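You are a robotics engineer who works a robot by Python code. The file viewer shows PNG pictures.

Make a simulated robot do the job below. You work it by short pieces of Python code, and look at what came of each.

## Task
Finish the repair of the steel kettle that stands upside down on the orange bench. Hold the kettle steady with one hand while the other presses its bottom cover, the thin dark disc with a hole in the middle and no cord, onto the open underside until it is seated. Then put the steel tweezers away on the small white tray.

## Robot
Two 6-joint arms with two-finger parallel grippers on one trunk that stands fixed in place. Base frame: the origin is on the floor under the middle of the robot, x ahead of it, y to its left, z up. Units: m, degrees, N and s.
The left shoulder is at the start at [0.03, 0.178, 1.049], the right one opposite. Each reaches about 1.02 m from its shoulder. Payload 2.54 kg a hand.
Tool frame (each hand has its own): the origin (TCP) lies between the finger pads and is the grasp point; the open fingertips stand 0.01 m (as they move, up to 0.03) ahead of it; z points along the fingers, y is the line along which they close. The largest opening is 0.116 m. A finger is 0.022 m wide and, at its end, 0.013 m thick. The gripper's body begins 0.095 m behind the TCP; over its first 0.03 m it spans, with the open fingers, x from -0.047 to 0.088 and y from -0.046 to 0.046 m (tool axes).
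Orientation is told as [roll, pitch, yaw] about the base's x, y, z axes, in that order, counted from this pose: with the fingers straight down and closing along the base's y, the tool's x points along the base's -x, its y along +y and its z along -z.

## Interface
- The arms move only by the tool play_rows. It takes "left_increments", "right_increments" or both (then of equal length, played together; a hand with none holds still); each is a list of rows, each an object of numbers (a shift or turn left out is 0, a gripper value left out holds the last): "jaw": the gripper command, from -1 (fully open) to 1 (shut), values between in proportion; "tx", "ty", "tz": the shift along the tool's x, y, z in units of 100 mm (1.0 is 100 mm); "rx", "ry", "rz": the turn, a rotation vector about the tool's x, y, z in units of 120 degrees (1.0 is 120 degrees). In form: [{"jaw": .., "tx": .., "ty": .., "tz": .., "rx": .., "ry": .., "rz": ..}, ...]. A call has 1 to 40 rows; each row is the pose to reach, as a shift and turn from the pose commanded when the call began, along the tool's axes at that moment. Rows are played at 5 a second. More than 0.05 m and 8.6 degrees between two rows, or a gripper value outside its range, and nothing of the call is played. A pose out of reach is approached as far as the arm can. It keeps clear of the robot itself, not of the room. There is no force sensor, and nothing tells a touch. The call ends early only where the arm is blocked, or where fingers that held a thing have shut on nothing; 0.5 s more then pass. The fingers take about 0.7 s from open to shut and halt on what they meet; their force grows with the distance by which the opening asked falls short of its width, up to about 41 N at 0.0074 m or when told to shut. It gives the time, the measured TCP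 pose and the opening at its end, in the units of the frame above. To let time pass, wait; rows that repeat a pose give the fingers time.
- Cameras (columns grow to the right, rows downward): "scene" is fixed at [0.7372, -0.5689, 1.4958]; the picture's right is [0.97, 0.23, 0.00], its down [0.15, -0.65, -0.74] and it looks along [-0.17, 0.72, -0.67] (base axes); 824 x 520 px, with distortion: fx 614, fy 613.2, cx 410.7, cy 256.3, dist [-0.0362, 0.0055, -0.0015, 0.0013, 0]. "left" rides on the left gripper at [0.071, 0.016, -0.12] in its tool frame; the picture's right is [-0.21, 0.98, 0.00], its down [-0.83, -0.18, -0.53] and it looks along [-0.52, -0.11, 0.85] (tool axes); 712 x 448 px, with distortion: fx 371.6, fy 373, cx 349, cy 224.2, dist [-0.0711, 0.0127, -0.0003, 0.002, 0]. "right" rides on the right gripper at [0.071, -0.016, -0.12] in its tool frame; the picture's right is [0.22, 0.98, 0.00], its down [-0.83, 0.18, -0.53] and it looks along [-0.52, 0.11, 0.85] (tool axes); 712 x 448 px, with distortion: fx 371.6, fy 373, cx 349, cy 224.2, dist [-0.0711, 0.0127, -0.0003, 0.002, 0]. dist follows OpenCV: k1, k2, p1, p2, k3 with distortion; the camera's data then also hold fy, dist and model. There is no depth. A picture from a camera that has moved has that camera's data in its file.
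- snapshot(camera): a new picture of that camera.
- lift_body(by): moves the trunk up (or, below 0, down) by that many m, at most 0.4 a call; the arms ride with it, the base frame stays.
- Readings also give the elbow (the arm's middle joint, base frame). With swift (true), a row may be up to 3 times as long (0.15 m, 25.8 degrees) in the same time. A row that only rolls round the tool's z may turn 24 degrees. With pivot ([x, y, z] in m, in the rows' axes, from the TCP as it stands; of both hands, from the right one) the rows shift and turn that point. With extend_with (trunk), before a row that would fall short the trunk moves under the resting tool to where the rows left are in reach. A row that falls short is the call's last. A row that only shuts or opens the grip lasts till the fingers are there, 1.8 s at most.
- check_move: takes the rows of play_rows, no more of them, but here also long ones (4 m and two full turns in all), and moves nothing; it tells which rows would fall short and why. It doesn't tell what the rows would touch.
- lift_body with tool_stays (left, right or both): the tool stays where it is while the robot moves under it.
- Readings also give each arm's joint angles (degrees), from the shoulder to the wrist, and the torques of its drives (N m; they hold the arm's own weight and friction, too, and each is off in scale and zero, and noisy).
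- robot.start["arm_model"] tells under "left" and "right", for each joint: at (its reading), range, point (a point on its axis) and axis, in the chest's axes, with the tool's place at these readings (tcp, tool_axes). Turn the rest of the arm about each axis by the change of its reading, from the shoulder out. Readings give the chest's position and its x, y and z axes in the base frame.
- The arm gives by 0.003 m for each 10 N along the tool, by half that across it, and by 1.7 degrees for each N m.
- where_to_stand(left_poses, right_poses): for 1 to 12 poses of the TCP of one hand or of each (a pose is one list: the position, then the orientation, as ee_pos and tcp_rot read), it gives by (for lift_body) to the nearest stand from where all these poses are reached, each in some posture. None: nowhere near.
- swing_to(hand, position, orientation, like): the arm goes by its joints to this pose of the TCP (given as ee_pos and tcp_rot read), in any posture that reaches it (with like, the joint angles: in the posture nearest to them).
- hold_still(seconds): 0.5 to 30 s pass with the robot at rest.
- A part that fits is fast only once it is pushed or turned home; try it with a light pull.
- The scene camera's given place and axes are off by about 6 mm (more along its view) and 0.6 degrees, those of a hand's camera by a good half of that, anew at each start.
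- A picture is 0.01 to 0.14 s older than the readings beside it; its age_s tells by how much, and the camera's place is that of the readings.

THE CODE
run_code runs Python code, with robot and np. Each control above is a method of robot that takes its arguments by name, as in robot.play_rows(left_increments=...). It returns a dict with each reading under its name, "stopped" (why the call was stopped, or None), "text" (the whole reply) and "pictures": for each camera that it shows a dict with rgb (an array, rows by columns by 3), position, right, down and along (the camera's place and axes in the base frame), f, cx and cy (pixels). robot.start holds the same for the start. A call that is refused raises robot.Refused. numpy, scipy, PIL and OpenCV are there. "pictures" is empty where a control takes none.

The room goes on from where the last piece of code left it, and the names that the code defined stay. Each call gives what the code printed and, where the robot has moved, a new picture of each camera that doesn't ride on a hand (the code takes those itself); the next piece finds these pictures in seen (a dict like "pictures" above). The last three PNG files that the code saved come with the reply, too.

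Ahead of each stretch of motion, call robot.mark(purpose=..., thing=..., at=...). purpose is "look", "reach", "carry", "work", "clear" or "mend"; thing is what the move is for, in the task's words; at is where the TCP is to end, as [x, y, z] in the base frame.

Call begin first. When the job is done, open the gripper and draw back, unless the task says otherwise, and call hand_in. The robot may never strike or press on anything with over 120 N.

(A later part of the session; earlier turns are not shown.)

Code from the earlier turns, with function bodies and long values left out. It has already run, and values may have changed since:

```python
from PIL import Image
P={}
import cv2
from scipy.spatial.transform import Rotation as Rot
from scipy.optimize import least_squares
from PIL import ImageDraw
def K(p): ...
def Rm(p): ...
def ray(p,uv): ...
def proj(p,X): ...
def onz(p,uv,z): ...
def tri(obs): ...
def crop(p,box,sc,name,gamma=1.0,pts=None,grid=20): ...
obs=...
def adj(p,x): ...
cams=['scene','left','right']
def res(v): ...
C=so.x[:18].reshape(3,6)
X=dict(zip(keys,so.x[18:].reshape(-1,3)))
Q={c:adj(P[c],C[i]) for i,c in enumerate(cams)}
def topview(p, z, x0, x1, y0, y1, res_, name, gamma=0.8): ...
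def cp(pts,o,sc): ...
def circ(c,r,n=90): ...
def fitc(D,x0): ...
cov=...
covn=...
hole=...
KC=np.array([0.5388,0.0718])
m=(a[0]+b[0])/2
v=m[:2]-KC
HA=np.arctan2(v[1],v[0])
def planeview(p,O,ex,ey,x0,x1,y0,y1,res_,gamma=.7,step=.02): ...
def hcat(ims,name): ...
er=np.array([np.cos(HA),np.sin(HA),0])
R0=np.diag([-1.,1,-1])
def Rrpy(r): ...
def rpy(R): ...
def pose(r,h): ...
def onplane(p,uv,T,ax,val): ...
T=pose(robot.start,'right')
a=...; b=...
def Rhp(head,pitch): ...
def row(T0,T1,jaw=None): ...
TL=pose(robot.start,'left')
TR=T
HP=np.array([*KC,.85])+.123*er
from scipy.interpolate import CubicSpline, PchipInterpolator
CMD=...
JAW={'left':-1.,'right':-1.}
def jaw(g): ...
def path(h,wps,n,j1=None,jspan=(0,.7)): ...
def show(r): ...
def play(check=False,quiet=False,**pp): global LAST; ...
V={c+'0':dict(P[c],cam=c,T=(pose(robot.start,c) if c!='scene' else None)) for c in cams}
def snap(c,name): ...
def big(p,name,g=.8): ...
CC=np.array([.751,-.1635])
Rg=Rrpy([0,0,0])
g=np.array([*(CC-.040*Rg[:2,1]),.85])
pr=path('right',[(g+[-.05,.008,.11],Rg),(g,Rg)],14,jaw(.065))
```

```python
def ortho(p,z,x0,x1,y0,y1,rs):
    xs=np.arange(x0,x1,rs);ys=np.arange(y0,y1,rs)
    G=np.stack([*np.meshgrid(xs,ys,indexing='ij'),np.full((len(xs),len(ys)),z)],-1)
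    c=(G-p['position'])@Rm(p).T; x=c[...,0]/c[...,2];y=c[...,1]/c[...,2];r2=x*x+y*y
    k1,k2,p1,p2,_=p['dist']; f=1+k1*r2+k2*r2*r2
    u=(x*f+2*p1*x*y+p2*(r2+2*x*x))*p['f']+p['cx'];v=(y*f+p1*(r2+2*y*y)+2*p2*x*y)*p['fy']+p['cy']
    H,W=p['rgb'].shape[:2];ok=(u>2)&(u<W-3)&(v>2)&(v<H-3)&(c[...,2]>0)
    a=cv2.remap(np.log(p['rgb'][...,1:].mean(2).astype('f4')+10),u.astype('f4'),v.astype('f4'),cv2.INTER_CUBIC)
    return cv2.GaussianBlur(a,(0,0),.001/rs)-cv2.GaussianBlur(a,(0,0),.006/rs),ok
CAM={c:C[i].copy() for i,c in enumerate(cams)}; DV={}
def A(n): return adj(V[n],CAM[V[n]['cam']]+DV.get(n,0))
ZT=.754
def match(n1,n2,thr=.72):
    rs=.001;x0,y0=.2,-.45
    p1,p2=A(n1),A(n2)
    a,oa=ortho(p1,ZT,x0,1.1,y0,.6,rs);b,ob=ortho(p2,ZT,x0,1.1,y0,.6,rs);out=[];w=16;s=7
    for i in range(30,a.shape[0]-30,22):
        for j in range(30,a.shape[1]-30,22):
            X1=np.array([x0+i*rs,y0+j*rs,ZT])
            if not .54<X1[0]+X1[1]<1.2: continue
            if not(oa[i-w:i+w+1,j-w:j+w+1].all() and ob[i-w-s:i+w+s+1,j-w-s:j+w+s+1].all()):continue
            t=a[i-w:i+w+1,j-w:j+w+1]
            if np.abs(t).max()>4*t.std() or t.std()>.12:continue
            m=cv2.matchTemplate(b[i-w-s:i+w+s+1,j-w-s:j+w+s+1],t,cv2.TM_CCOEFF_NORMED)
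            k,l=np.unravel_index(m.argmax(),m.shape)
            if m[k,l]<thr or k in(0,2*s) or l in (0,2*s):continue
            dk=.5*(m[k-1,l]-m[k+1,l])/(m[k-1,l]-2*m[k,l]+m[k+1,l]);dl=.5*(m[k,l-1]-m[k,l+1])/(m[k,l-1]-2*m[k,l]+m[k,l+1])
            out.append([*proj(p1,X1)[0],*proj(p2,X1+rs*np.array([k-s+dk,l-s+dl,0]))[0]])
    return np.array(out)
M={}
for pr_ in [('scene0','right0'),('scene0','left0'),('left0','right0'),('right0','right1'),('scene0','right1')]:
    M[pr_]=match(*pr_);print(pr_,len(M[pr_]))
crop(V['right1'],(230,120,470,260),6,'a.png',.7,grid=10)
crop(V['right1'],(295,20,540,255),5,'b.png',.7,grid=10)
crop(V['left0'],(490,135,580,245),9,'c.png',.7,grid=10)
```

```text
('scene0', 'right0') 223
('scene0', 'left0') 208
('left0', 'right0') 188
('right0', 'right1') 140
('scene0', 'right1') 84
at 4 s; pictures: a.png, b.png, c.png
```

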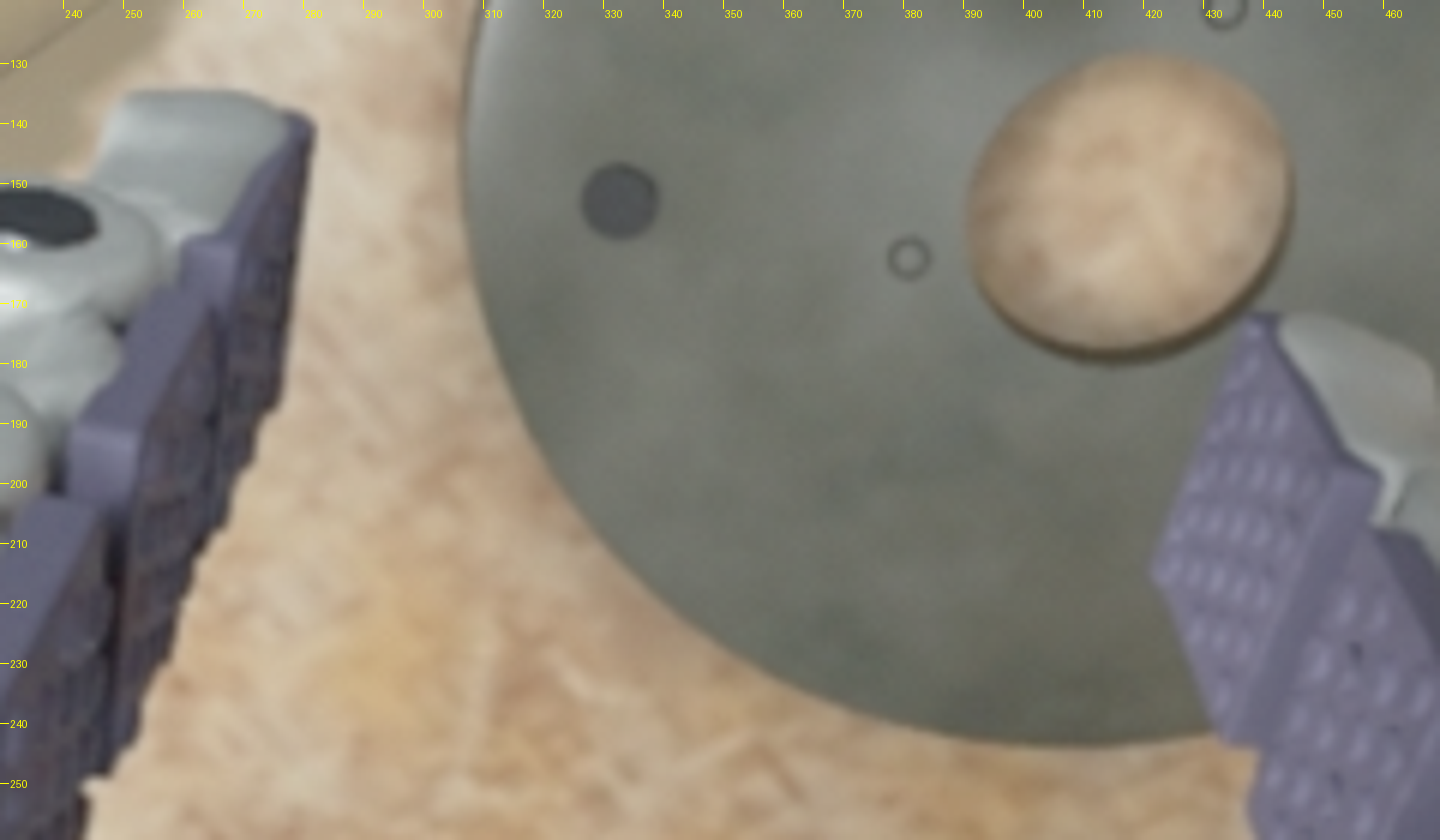

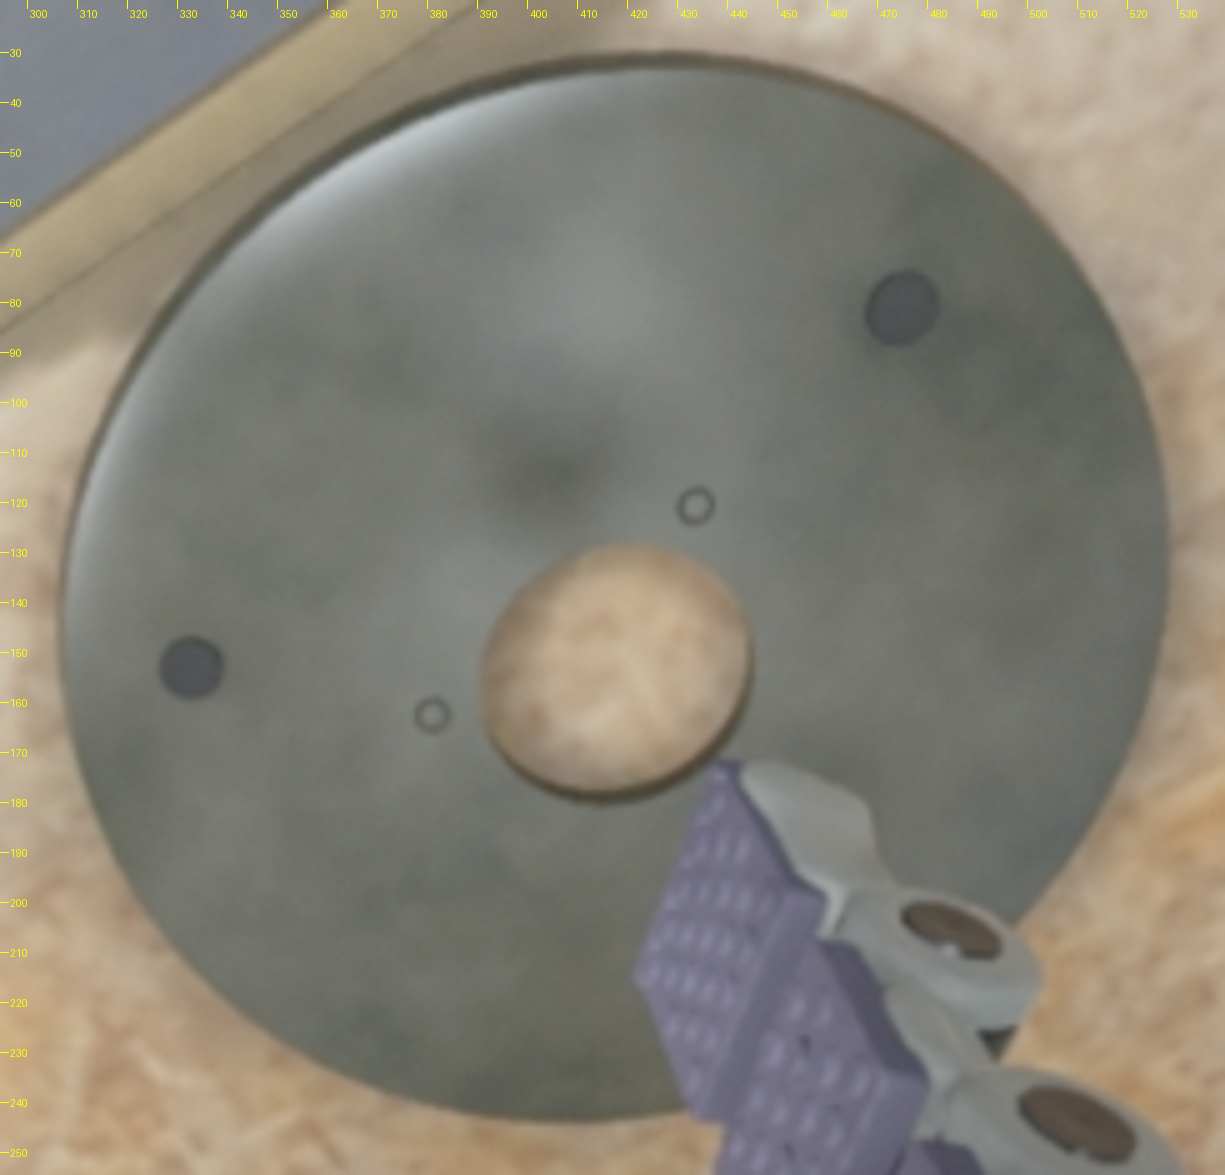

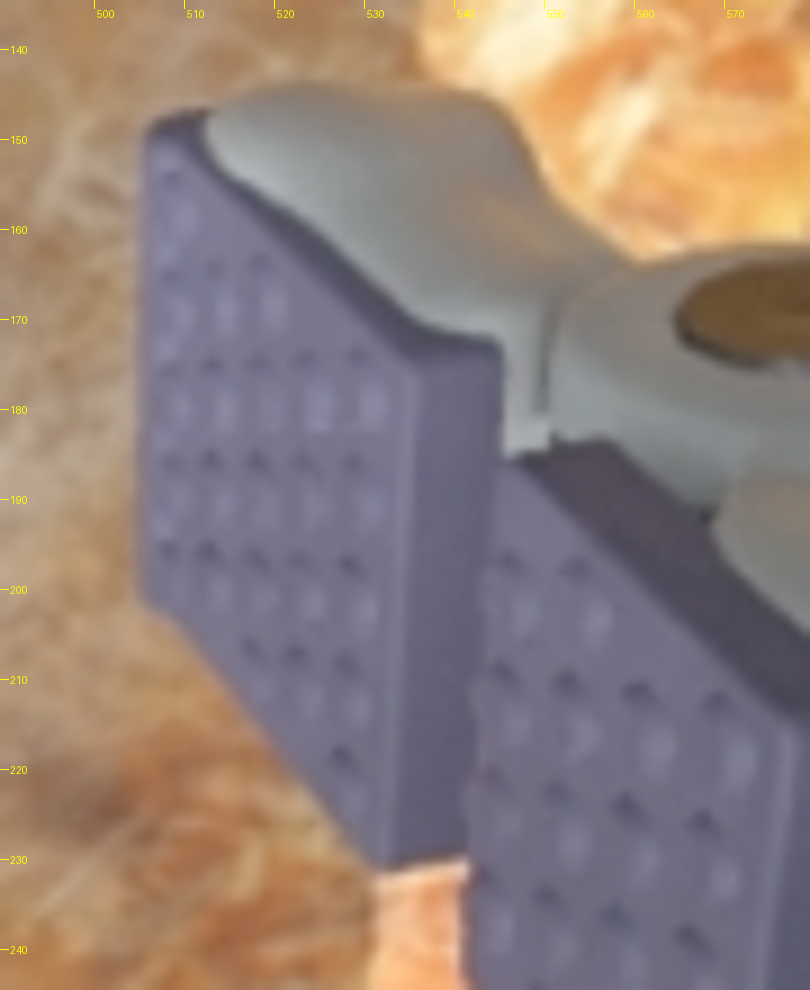

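```python
OB={k:{c+'0':uv for c,uv in o.items()} for k,o in obs.items()}
OB['d1']['right1']=(475,81.1);OB['d3']['right1']=(332.8,153)
FP=[('right0','right',1,-1,(205.3,142.5)),('right0','right',-1,-1,(204.7,191)),('right0','right',1,1,(506.5,203.3)),('right0','right',-1,1,(485,246.5)),
('left0','left',1,1,(505.6,149)),('left0','left',-1,1,(504.8,200.5)),('left0','left',1,-1,(203,211)),('left0','left',-1,-1,(223,253)),
('scene0','right',1,1,(260,157)),('scene0','right',-1,1,(280.5,158.5)),
('right1','right',1,-1,(282,140)),('right1','right',-1,-1,(276,186)),('right1','right',1,1,(437.5,172)),('right1','right',-1,1,(421,215))]
for c in cams: V[c+'0']['rd']=robot.start
def rays(p,U):
    n=cv2.undistortPoints(np.array(U,float).reshape(-1,1,2),K(p),np.array(p['dist'],float)).reshape(-1,2)
    return np.c_[n,np.ones(len(n))]@Rm(p)
def onzs(p,U,z):
    d=rays(p,U);return p['position']+d*((z-p['position'][2])/d[:,2])[:,None]
def BA(sx=.0005):
    global ZT,X,TIP
    hv=sorted({n for k in M for n in k if V[n]['cam']!='scene'}|{n for o in OB.values() for n in o if V[n]['cam']!='scene'})
    keys=list(OB);X0=np.array([tri([(A(n),uv) for n,uv in OB[k].items()])[0] for k in keys])
    gaps=sorted({round(V[f[0]]['rd'][f[1]+'_finger_gap'],3) for f in FP})
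    sg=np.array([[.004,.004,.007,.007,.007,.007],[.0025,.0025,.004,.004,.004,.004],[.0025,.0025,.004,.004,.004,.004]])
    def un(v):
        i=18+6*len(hv);j=i+3*len(keys)
        return v[:18].reshape(3,6),v[18:i].reshape(-1,6),v[i:j].reshape(-1,3),v[j],v[j+1],v[j+2],v[j+3],v[j+4:]
    def f(v):
        Cc,D,Xs,zt,w,xo,yo,tz=un(v);r=[(Cc/sg).ravel(),(D/[.0004,.0004,.0004,.001,.001,.001]).ravel(),[(w-.0105)/.001,xo/sx,yo/.0005,(tz[-1]-.009)/.003]]
        W={n:adj(p,Cc[cams.index(p['cam'])]+(D[hv.index(n)] if n in hv else 0)) for n,p in V.items() if n in hv or p['cam']=='scene'}
        for (a,b),m in M.items():
            if len(m): r.append(((onzs(W[a],m[:,:2],zt)-onzs(W[b],m[:,2:],zt))[:,:2]/.0008).ravel())
        for k,x in zip(keys,Xs):
            for n,uv in OB[k].items(): r.append((proj(W[n],x)[0]-uv)/.5)
        for n,h,a,b,uv in FP:
            p=V[n];T=pose(p['rd'],h);gp=p['rd'][h+'_finger_gap']
            x=T[0]+T[1]@[xo+a*w,b*(gp/2+yo),tz[gaps.index(round(gp,3))]]
            r.append((proj(adj(p,Cc[cams.index(p['cam'])]),x)[0]-uv)/1.)
        return np.concatenate(r)
    v0=np.r_[np.array([CAM[c] for c in cams]).ravel(),np.zeros(6*len(hv)),X0.ravel(),ZT,.0105,0,0,np.full(len(gaps),.015)]
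    s=least_squares(f,v0,loss='soft_l1',x_scale=.01,max_nfev=40)
    Cc,D,Xs,ZT,w,xo,yo,tz=un(s.x);cov=np.sqrt(np.diag(np.linalg.inv(s.jac.T@s.jac)))
    for i,c in enumerate(cams):CAM[c]=Cc[i]
    for n,d in zip(hv,D):DV[n]=d
    X=dict(zip(keys,Xs));TIP=dict(zip(gaps,tz))
    print('cost',s.cost,'\n',Cc,'\n',hv,'\n',D,'\nZT',ZT,'w',w,'xo',xo,'yo',yo,TIP,'sd',un(cov)[3:]);print('fp res',s.fun[-2*len(FP):].round(1))
BA(.01);BA();[print(k,v) for k,v in X.items()]
```

```text
cost 245.36489984151137 
 [[ 0.001  -0.0014  0.0004  0.0077 -0.0002  0.0059]
 [-0.0045 -0.0021  0.0018  0.0037 -0.0083  0.0025]
 [-0.0001  0.0014  0.0017  0.0062 -0.0001  0.0026]] 
 ['left0', 'right0', 'right1'] 
 [[-0.      0.0001 -0.      0.0004 -0.0003  0.0004]
 [ 0.0007  0.0002  0.      0.0005 -0.0005  0.0002]
 [-0.0003 -0.0003 -0.0001 -0.0003  0.0003 -0.0001]] 
ZT 0.7516298848758665 w 0.010522833145336955 xo 0.002645858139958657 yo 0.0001149484315830898 {0.065: np.float64(0.021928958914262348), 0.116: np.float64(0.007401715321936001)} sd (np.float64(0.002159915575240858), np.float64(0.00016432793635714007), np.float64(0.002197834563952473), np.float64(0.00029200698760207866), array([0.0023, 0.0021]))
fp res [ 1.2 -0.4  0.8  1.9  0.1  0.6 -0.  -0.2 -0.2  1.   0.2 -0.  -0.3 -0.9
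  0.2 -0.6  0.2 -1.4 -0.5 -0.1 -1.3 -0.6 -1.4  0.  -0.4  0.3  0.1 -0.3]
cost 246.0154892419498 
 [[ 0.0034 -0.0006  0.0003  0.0077 -0.0002  0.0058]
 [-0.004  -0.0003  0.0035  0.0037 -0.0083  0.0024]
 [-0.0006  0.0032  0.0034  0.0063 -0.      0.0025]] 
 ['left0', 'right0', 'right1'] 
 [[-0.      0.0002 -0.      0.0004 -0.0003  0.0004]
 [ 0.0007  0.0002  0.      0.0004 -0.0005  0.0002]
 [-0.0003 -0.0003 -0.0001 -0.0004  0.0003 -0.0001]] 
ZT 0.7511856212183344 w 0.010531000649500587 xo 0.00012380859578865863 yo 0.00014378303857862773 {0.065: np.float64(0.022476403248069984), 0.116: np.float64(0.007903856043343782)} sd (np.float64(0.0021758372825007232), np.float64(0.00016340314120160434), np.float64(0.0005113987701046187), np.float64(0.0002924253662537723), array([0.0022, 0.0021]))
fp res [ 1.2 -0.4  0.8  2.   0.1  0.6 -0.1 -0.2 -0.2  1.   0.2 -0.  -0.3 -0.9
  0.2 -0.6  0.3 -1.4 -0.4 -0.  -1.3 -0.6 -1.4  0.  -0.4  0.2  0.1 -0.3]
conn [0.543  0.0712 0.9495]
term [0.5791 0.098  0.9408]
tabA [0.5552 0.1376 0.9362]
t1 [0.8365 0.0954 0.7665]
t2 [0.9062 0.1002 0.7669]
t3 [0.8312 0.1961 0.7658]
t4 [0.9007 0.1993 0.7662]
d1 [ 0.7095 -0.1452  0.7594]
d2 [ 0.7968 -0.1287  0.7595]
d3 [ 0.7675 -0.2128  0.7594]
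twtip [0.4646 0.0585 0.7596]
twend [0.369  0.1545 0.754 ]
probe [0.4341 0.1433 0.7567]
baseconn [0.5134 0.2999 0.7829]
sdtip [ 1.0242 -0.0394  0.7545]
at 4 s; pictures: none, as the robot has not moved
```

```python
def edgefit(n,c,r,arc,sign,dr=.004,z=None,gam=1):
    # radial edge search around a level circle; sign +1: brighter outside
    p=A(n);g=p['rgb'].astype('f4').mean(2)**gam;out=[]
    for a in np.radians(arc):
        rr=np.linspace(r-dr,r+dr,61);Xs=np.array(c)+np.c_[rr*np.cos(a),rr*np.sin(a),0*rr];U=proj(p,Xs).astype('f4')
        v=cv2.remap(g,U[None,:,0],U[None,:,1],cv2.INTER_CUBIC)[0];d=sign*np.gradient(cv2.GaussianBlur(v[None],(0,0),2)[0])
        i=d.argmax()
        if 3<i<57:out.append(U[i])
    return np.array(out)
c0=[.758,-.162,.757]
E={n:edgefit(n,c0,.017,arc,-1) for n,arc in [('right1',np.r_[-300:20:10]),('right0',np.r_[0:360:20]),('scene0',np.r_[0:360:20])]}
for n in E:
    for z in (.754,.759):
        Y=onzs(A(n),E[n],z)[:,:2];s=least_squares(lambda v:np.linalg.norm(Y-v[:2],axis=1)-v[2],[.758,-.162,.017]);print(n,z,s.x,s.fun.std())
h1=cp([(480,680),(510,600),(570,555),(630,543),(700,565),(745,620),(754,670),(735,735),(670,792),(600,805),(530,782),(492,738)],(295,20),5)
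print(fitc([(A('right1'),h1),(A('scene0'),hole['scene']),(A('right0'),hole['right'])],[.758,-.162,.759,.017]))
e1=cp([(58,640),(90,790),(170,930),(300,1050),(450,1112),(580,1123),(1040,890),(1130,740),(1170,560)],(295,20),5)
e1n=cp([(130,385),(260,225),(450,105),(650,68)],(295,20),5)
e1b=cp([(120,378),(250,210),(445,88),(650,51)],(295,20),5)
print(fitc([(A('right1'),e1),(A('right1'),e1n)]+[(A(c+'0'),U) for c,U in list(cov.items())+list(covn.items())],[.75,-.16,.76,.07]))
print(np.linalg.norm(onzs(A('right1'),e1b,ZT)[:,:2]-[.758,-.1622],axis=1))
```

```text
right1 0.754 [ 0.7594 -0.1605  0.0155] 0.001293532131777978
right1 0.759 [ 0.7576 -0.1619  0.0151] 0.0012635826344275332
right0 0.754 [ 0.7597 -0.1616  0.0153] 0.0005467903718076072
right0 0.759 [ 0.7565 -0.1617  0.0152] 0.0005416428713134607
scene0 0.754 [ 0.7586 -0.161   0.0158] 0.0005430142939920771
scene0 0.759 [ 0.7584 -0.1638  0.0157] 0.0005393555809402594
(array([ 0.7585, -0.1619,  0.7576,  0.017 ]), array([-0.0003,  0.    ,  0.0001,  0.0001, -0.0003, -0.0005, -0.0004,
       -0.0001, -0.    , -0.0003, -0.0004, -0.0004, -0.0002, -0.0002,
        0.0003, -0.0002, -0.0002, -0.0001,  0.    , -0.0002,  0.    ,
        0.    ,  0.0006,  0.0006,  0.0002,  0.0002,  0.0008,  0.0009]))
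(array([ 0.7579, -0.1625,  0.7562,  0.0672]), array([ 0.0004, -0.0007, -0.0012, -0.0003,  0.0005,  0.0004, -0.0004,
       -0.0002,  0.0001, -0.0003, -0.0005, -0.0001, -0.0003,  0.0009,
        0.0006, -0.0004, -0.0001,  0.0002,  0.0003,  0.0001, -0.001 ,
       -0.0002, -0.0007,  0.0004,  0.0008, -0.    , -0.0002,  0.0007,
       -0.0003,  0.0002, -0.0004,  0.0006,  0.001 ,  0.0009, -0.0005,
        0.    , -0.0002, -0.0002]))
[0.0683 0.0683 0.0686 0.0683]
at 4 s; pictures: none, as the robot has not moved
```

```python
OFF={'right':np.array([.0012,.0004,-.0011]),'left':np.zeros(3)}
CC=np.array([.758,-.162])
g=np.array([*(CC-.0398*Rg[:2,1]),.786])+OFF['right']
robot.mark(purpose='reach',thing='bottom cover',at=[float(g[0]),float(g[1]),.775])
play(right=path('right',[(g+[-.001,0,.02],Rg),(g,Rg)],6))
big(snap('right','right2'),'a.png');snap('scene','scene2')
T=pose(LAST,'right')
pts=[T[0]+T[1]@[a*.011,b*y,z] for a in(1,-1) for b in (1,-1) for y in(.0325,.0455) for z in (.0225,.029)]
crop(V['right2'],(230,110,520,280),5,'b.png',.7,pts=np.r_[proj(A('right2'),pts),proj(A('right2'),circ([*CC,.7576],.017,36))],grid=10)
```

```text
t 5.5 stopped None chest [0.0031, -0.0005, 1.0465]
left [0.387, 0.2474, 1.1015] [-0.1, 0.1, 0.1] gap 0.1159 cmd [0.3868 0.2476 1.1013] 
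   q [11.2, -10.2, 0.0, 98.7, 0.0, 89.9, -11.1] tau [0.94, -7.46, 0.91, -12.67, -0.02, 0.18, -0.27]
right [0.7576, -0.2007, 0.7875] [0.0, 0.1, 0.0] gap 0.065 cmd [ 0.7592 -0.2014  0.7849] 
   q [1.8, 69.1, 0.0, 115.5, 0.0, 89.9, -1.8] tau [-0.39, -38.04, 0.91, -11.87, 0.06, 0.03, -0.01]
at 6 s; pictures: scene, a.png, b.png
```

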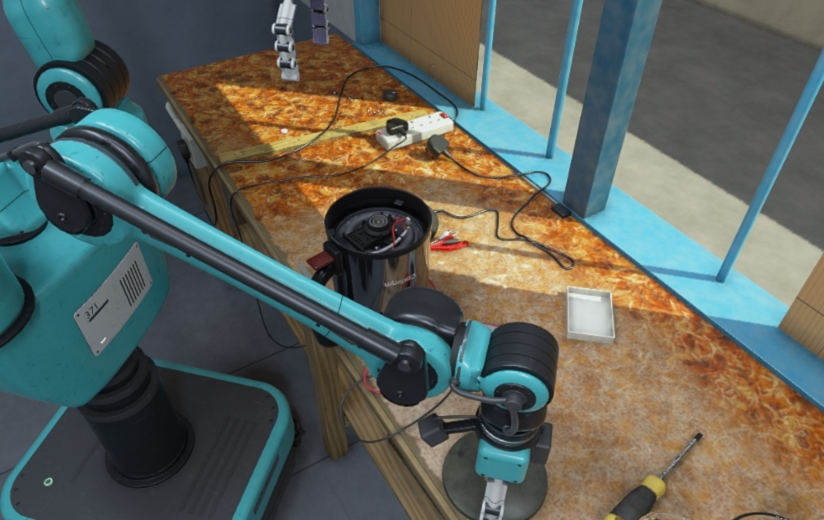

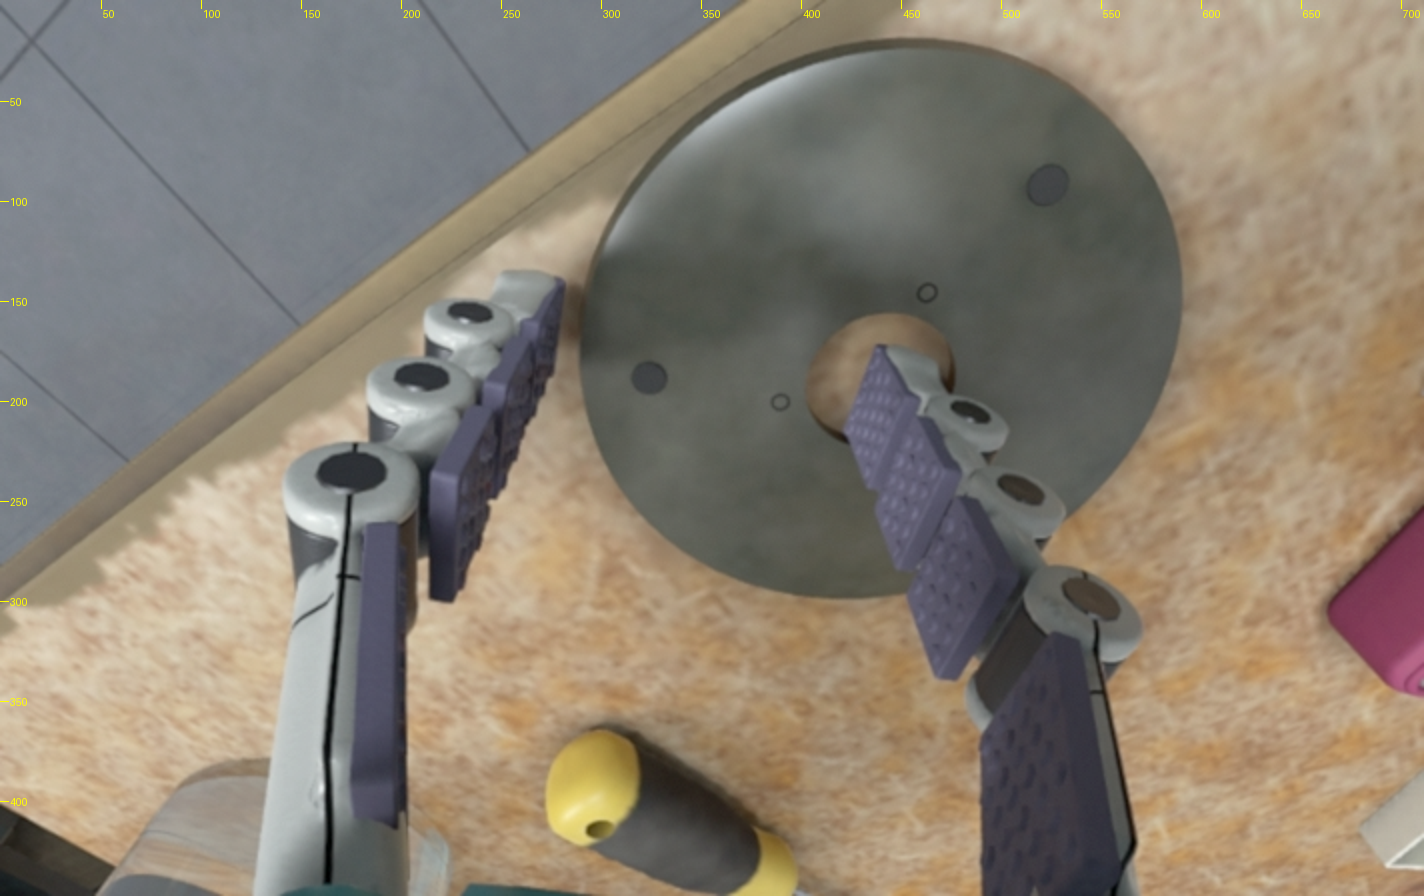

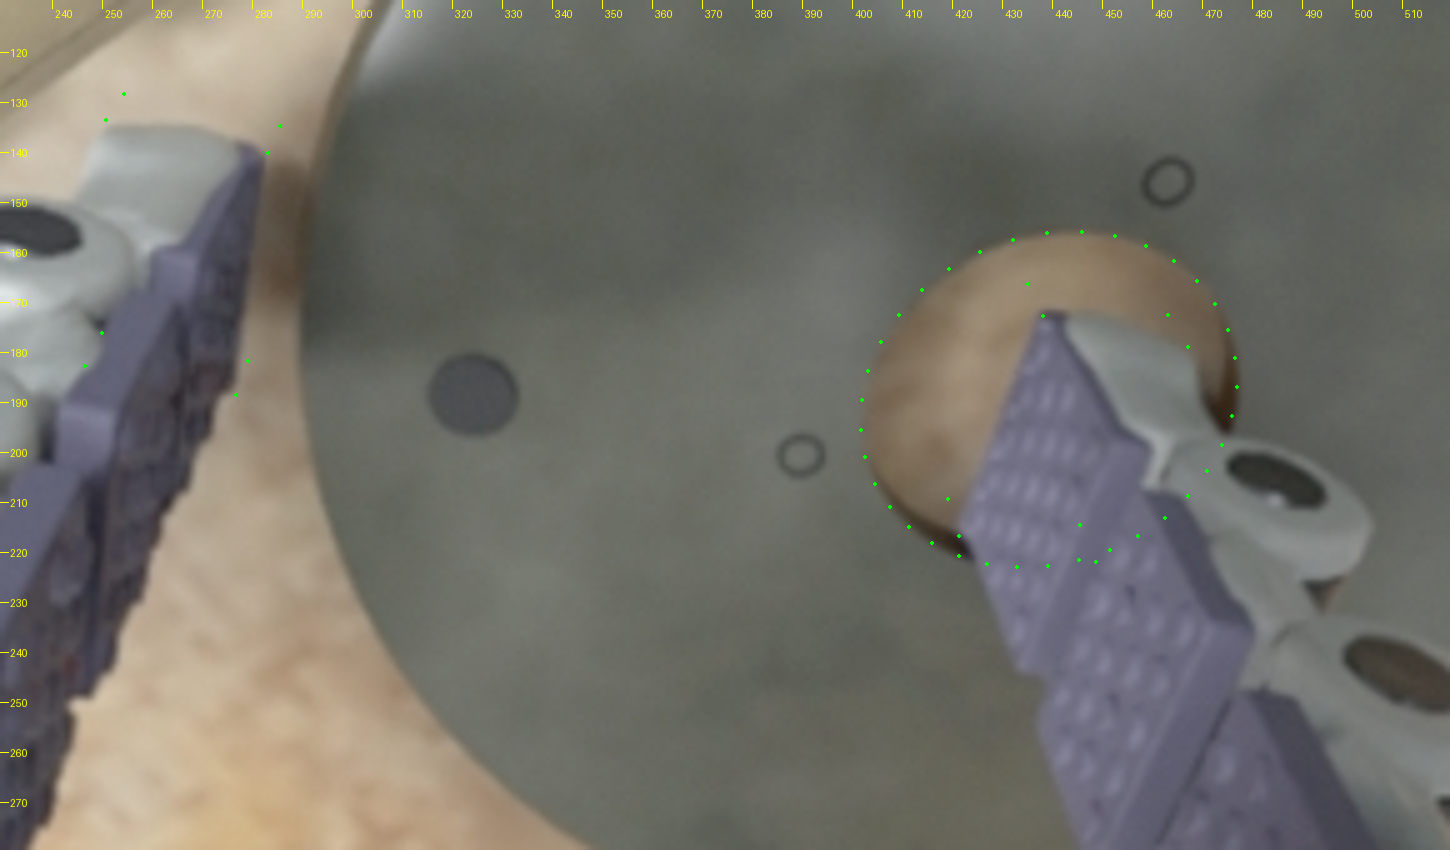

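```python
for pr_ in [('right1','right2'),('right0','right2'),('scene0','right2')]:
    M[pr_]=match(*pr_);print(pr_,len(M[pr_]))
OB['d3']['right2']=tuple(cp((473,395),(230,110),5));OB['d1']['right2']=(523.3,92.2)
OB['s1']={'right1':tuple(cp((695,506),(295,20),5)),'right2':tuple(cp((1168,182),(230,110),5))}
OB['s3']={'right1':tuple(cp((433,715),(295,20),5)),'right2':tuple(cp((801,455),(230,110),5))}
BA();[print(k,X[k]) for k in ['d1','d3','s1','s3','conn']]
r=robot.snapshot(camera='right');print(r['text'],r['pictures']['right']['position'],V['right2']['position'])
```

```text
('right1', 'right2') 67
('right0', 'right2') 70
('scene0', 'right2') 43
cost 296.88408841384114 
 [[ 0.0029 -0.0007  0.001   0.0076 -0.0006  0.0054]
 [-0.004  -0.0003  0.0037  0.0035 -0.0079  0.002 ]
 [-0.0005  0.0033  0.0036  0.0059  0.0005  0.0021]] 
 ['left0', 'right0', 'right1', 'right2'] 
 [[-0.0001  0.0003  0.      0.0005 -0.0002  0.0004]
 [ 0.0008  0.0001 -0.0001  0.0006 -0.0008  0.0002]
 [-0.0002 -0.0005 -0.0007 -0.0002 -0.     -0.    ]
 [ 0.0001  0.0001  0.0008 -0.0003  0.0004 -0.0001]] 
ZT 0.7516159922658368 w 0.01052118559751196 xo 0.0001232549815064646 yo 7.352076658987921e-05 {0.065: np.float64(0.022408765559045443), 0.116: np.float64(0.007847887406248845)} sd (np.float64(0.002214020889806812), np.float64(0.00016054551292301036), np.float64(0.0005109914873387411), np.float64(0.0002915794957127366), array([0.0023, 0.0021]))
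fp res [ 1.1 -0.3  0.6  2.1  0.1  0.6 -0.  -0.2 -0.1  0.8  0.3 -0.2 -0.3 -0.9
  0.3 -0.6  0.3 -1.4 -0.4 -0.  -1.4 -0.5 -1.4  0.1 -0.5  0.2 -0.  -0.3]
d1 [ 0.7091 -0.1452  0.7596]
d3 [ 0.767  -0.2129  0.7599]
s1 [ 0.7353 -0.16    0.7589]
s3 [ 0.7673 -0.1827  0.7582]
conn [0.5429 0.0711 0.9498]
taken [ 0.6864 -0.219   0.908 ] [ 0.6864 -0.219   0.908 ]
at 6 s; pictures: none, as the robot has not moved
```

```python
g=np.array([.7594,-.2022,.7742])
robot.mark(purpose='reach',thing='bottom cover',at=g.tolist())
play(right=path('right',[(g,Rg)],3)+[(g,Rg,None),(g,Rg,jaw(.046))])
big(snap('right','right3'),'a.png')
```

```text
t 7.2 stopped None chest [0.0022, 0.0003, 1.048]
left [0.3866, 0.2477, 1.1015] [-0.1, 0.1, 0.1] gap 0.1159 cmd [0.3868 0.2476 1.1013] 
   q [11.2, -10.1, 0.0, 98.8, 0.0, 90.0, -11.1] tau [0.81, -7.61, 1.12, -13.12, -0.08, 0.15, -0.24]
right [0.756, -0.2015, 0.7788] [0.0, 0.0, 0.0] gap 0.0548 cmd [ 0.7594 -0.2022  0.7742] 
   q [1.8, 69.9, 0.0, 116.3, 0.0, 89.9, -1.9] tau [-0.24, -35.1, 1.05, -8.53, -0.06, 0.25, 0.03]
at 7 s; pictures: scene, a.png
```

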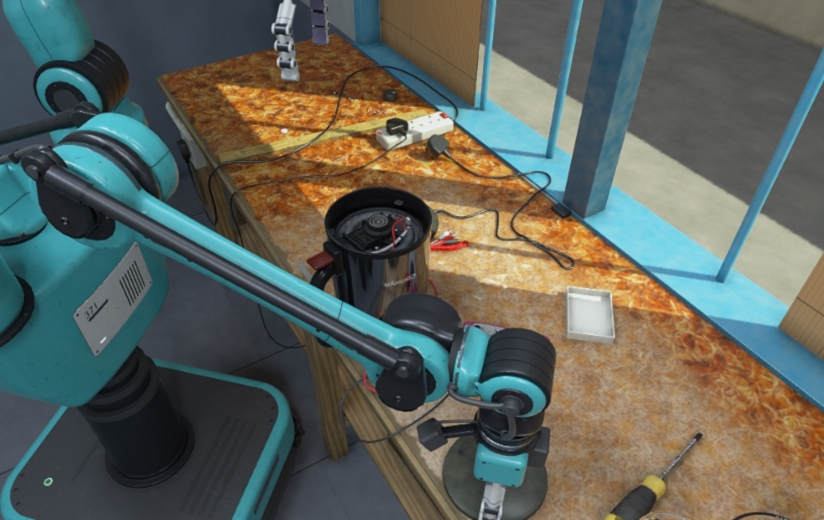

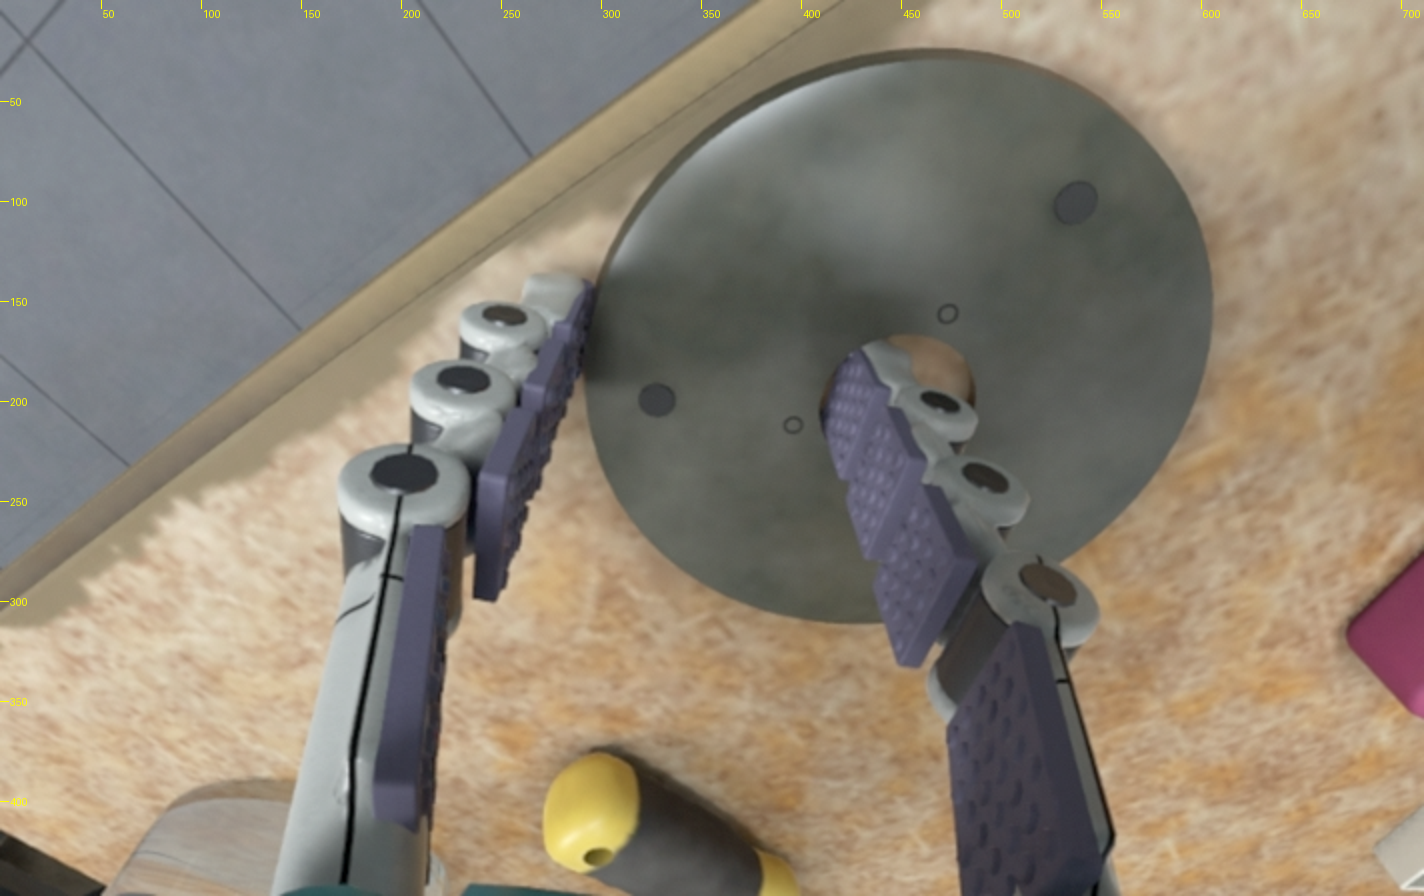

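```python
robot.mark(purpose='carry',thing='bottom cover',at=[.543,.031,.987])
play(right=path('right',[(np.array([.758,-.2015,.82]),Rg)],5))
big(snap('right','right4'),'a.png')
```

```text
t 8.6 stopped None chest [0.003, -0.0002, 1.0485]
left [0.3871, 0.2474, 1.1015] [-0.1, 0.1, 0.1] gap 0.1159 cmd [0.3868 0.2476 1.1013] 
   q [11.2, -10.2, 0.0, 98.7, 0.0, 89.9, -11.1] tau [0.77, -7.95, 0.89, -12.8, -0.02, 0.14, -0.24]
right [0.7546, -0.2002, 0.822] [0.0, 0.1, 0.0] gap 0.0548 cmd [ 0.758  -0.2015  0.82  ] 
   q [1.8, 65.4, 0.0, 112.8, 0.0, 89.9, -1.9] tau [-0.69, -38.76, 1.09, -12.93, 0.05, 0.07, 0.05]
at 9 s; pictures: scene, a.png
```

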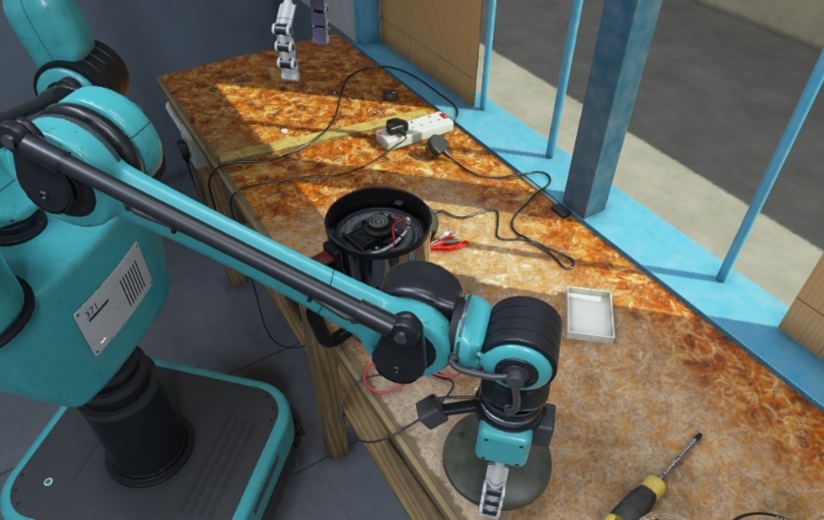

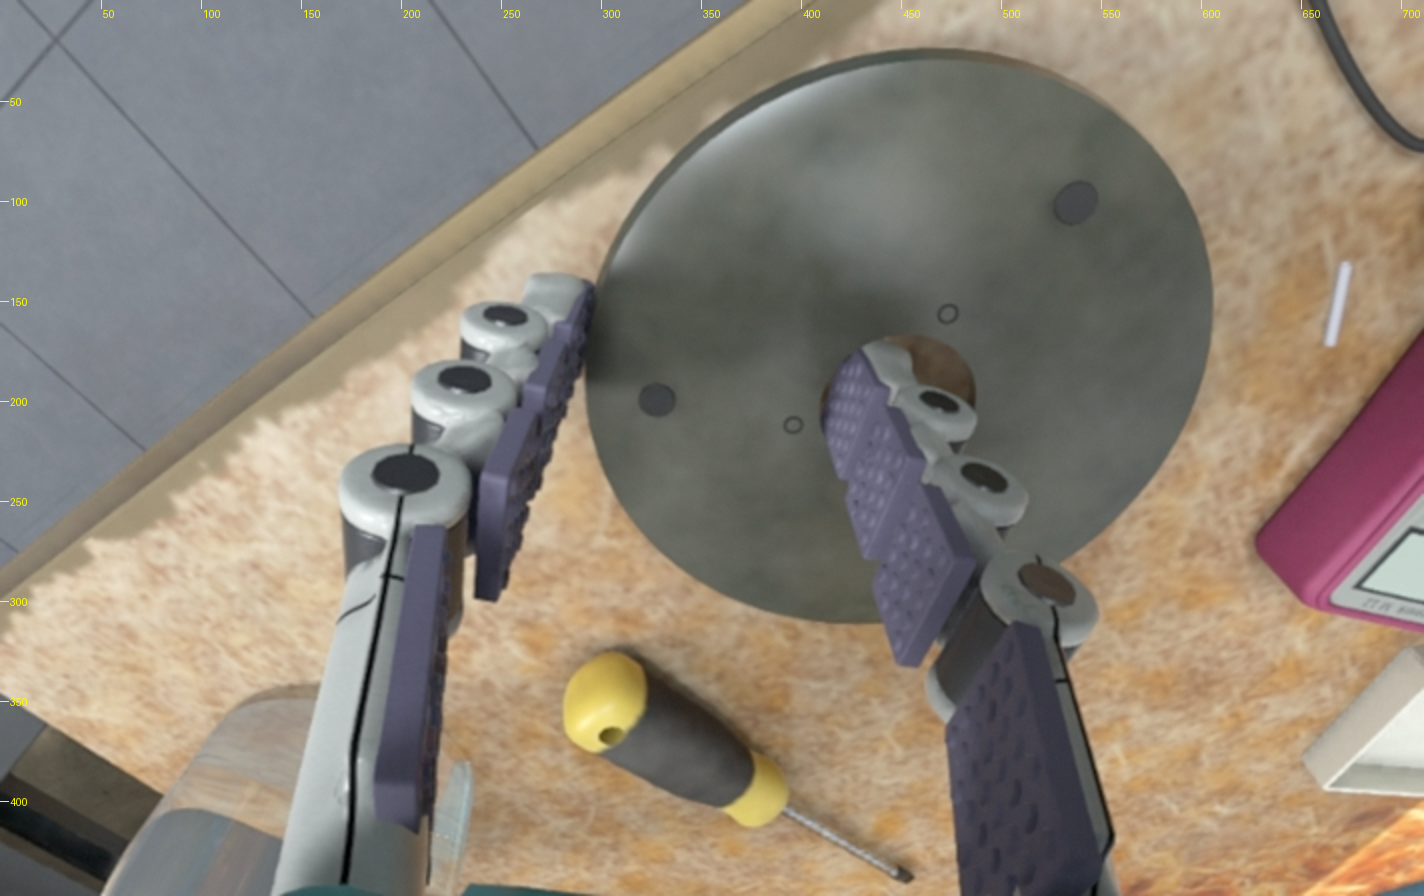

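```python
far={'scene0':edgefit('scene0',[.543,.0712,.956],.075,np.r_[50:200:6],1,dr=.006),
'right0':edgefit('right0',[.543,.0712,.956],.075,np.r_[42:135:5],1,dr=.005),
'left0':edgefit('left0',[.543,.0712,.956],.075,np.r_[-45:45:5],1,dr=.005)}
x,f=fitc([(A(n),U) for n,U in far.items()],[.543,.071,.956,.075]);print(x,f.std(),np.abs(f).max())
KR=x
print('tabB',tri([(A('left0'),cp((532,905),(90,150),5)),(A('right0'),cp((290,830),(440,50),5))]))
for z in (.93,.936,.942): 
    y=onz(A('left0'),cp((532,905),(90,150),5),z);print(z,np.linalg.norm(y[:2]-x[:2]),np.degrees(np.arctan2(*(y[:2]-x[:2])[::-1])))
hcat([planeview(A(n),[*x[:2],x[2]],[0,-1,0],[1,0,0],-.09,.09,-.09,.09,.0003,.45) for n in far],'a.png')
crop(V['scene0'],(315,180,440,270),11,'b.png',0.4,pts=proj(A('scene0'),circ(x[:3],x[3],60)),grid=10)
crop(V['left0'],(170,230,295,360),9,'c.png',0.4,pts=proj(A('left0'),circ(x[:3],x[3],60)),grid=10)
```

```text
[0.5435 0.0718 0.9549 0.0754] 0.0010498378042394284 0.0040091406720726
tabB (array([0.5916, 0.0282, 0.9383]), array([0.0007, 0.0007]))
0.93 0.07625202371470284 -41.489866073258355
0.936 0.06854763484938901 -41.64128294321233
0.942 0.06084384595795453 -41.83104495193235
at 9 s; pictures: a.png, b.png, c.png
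```

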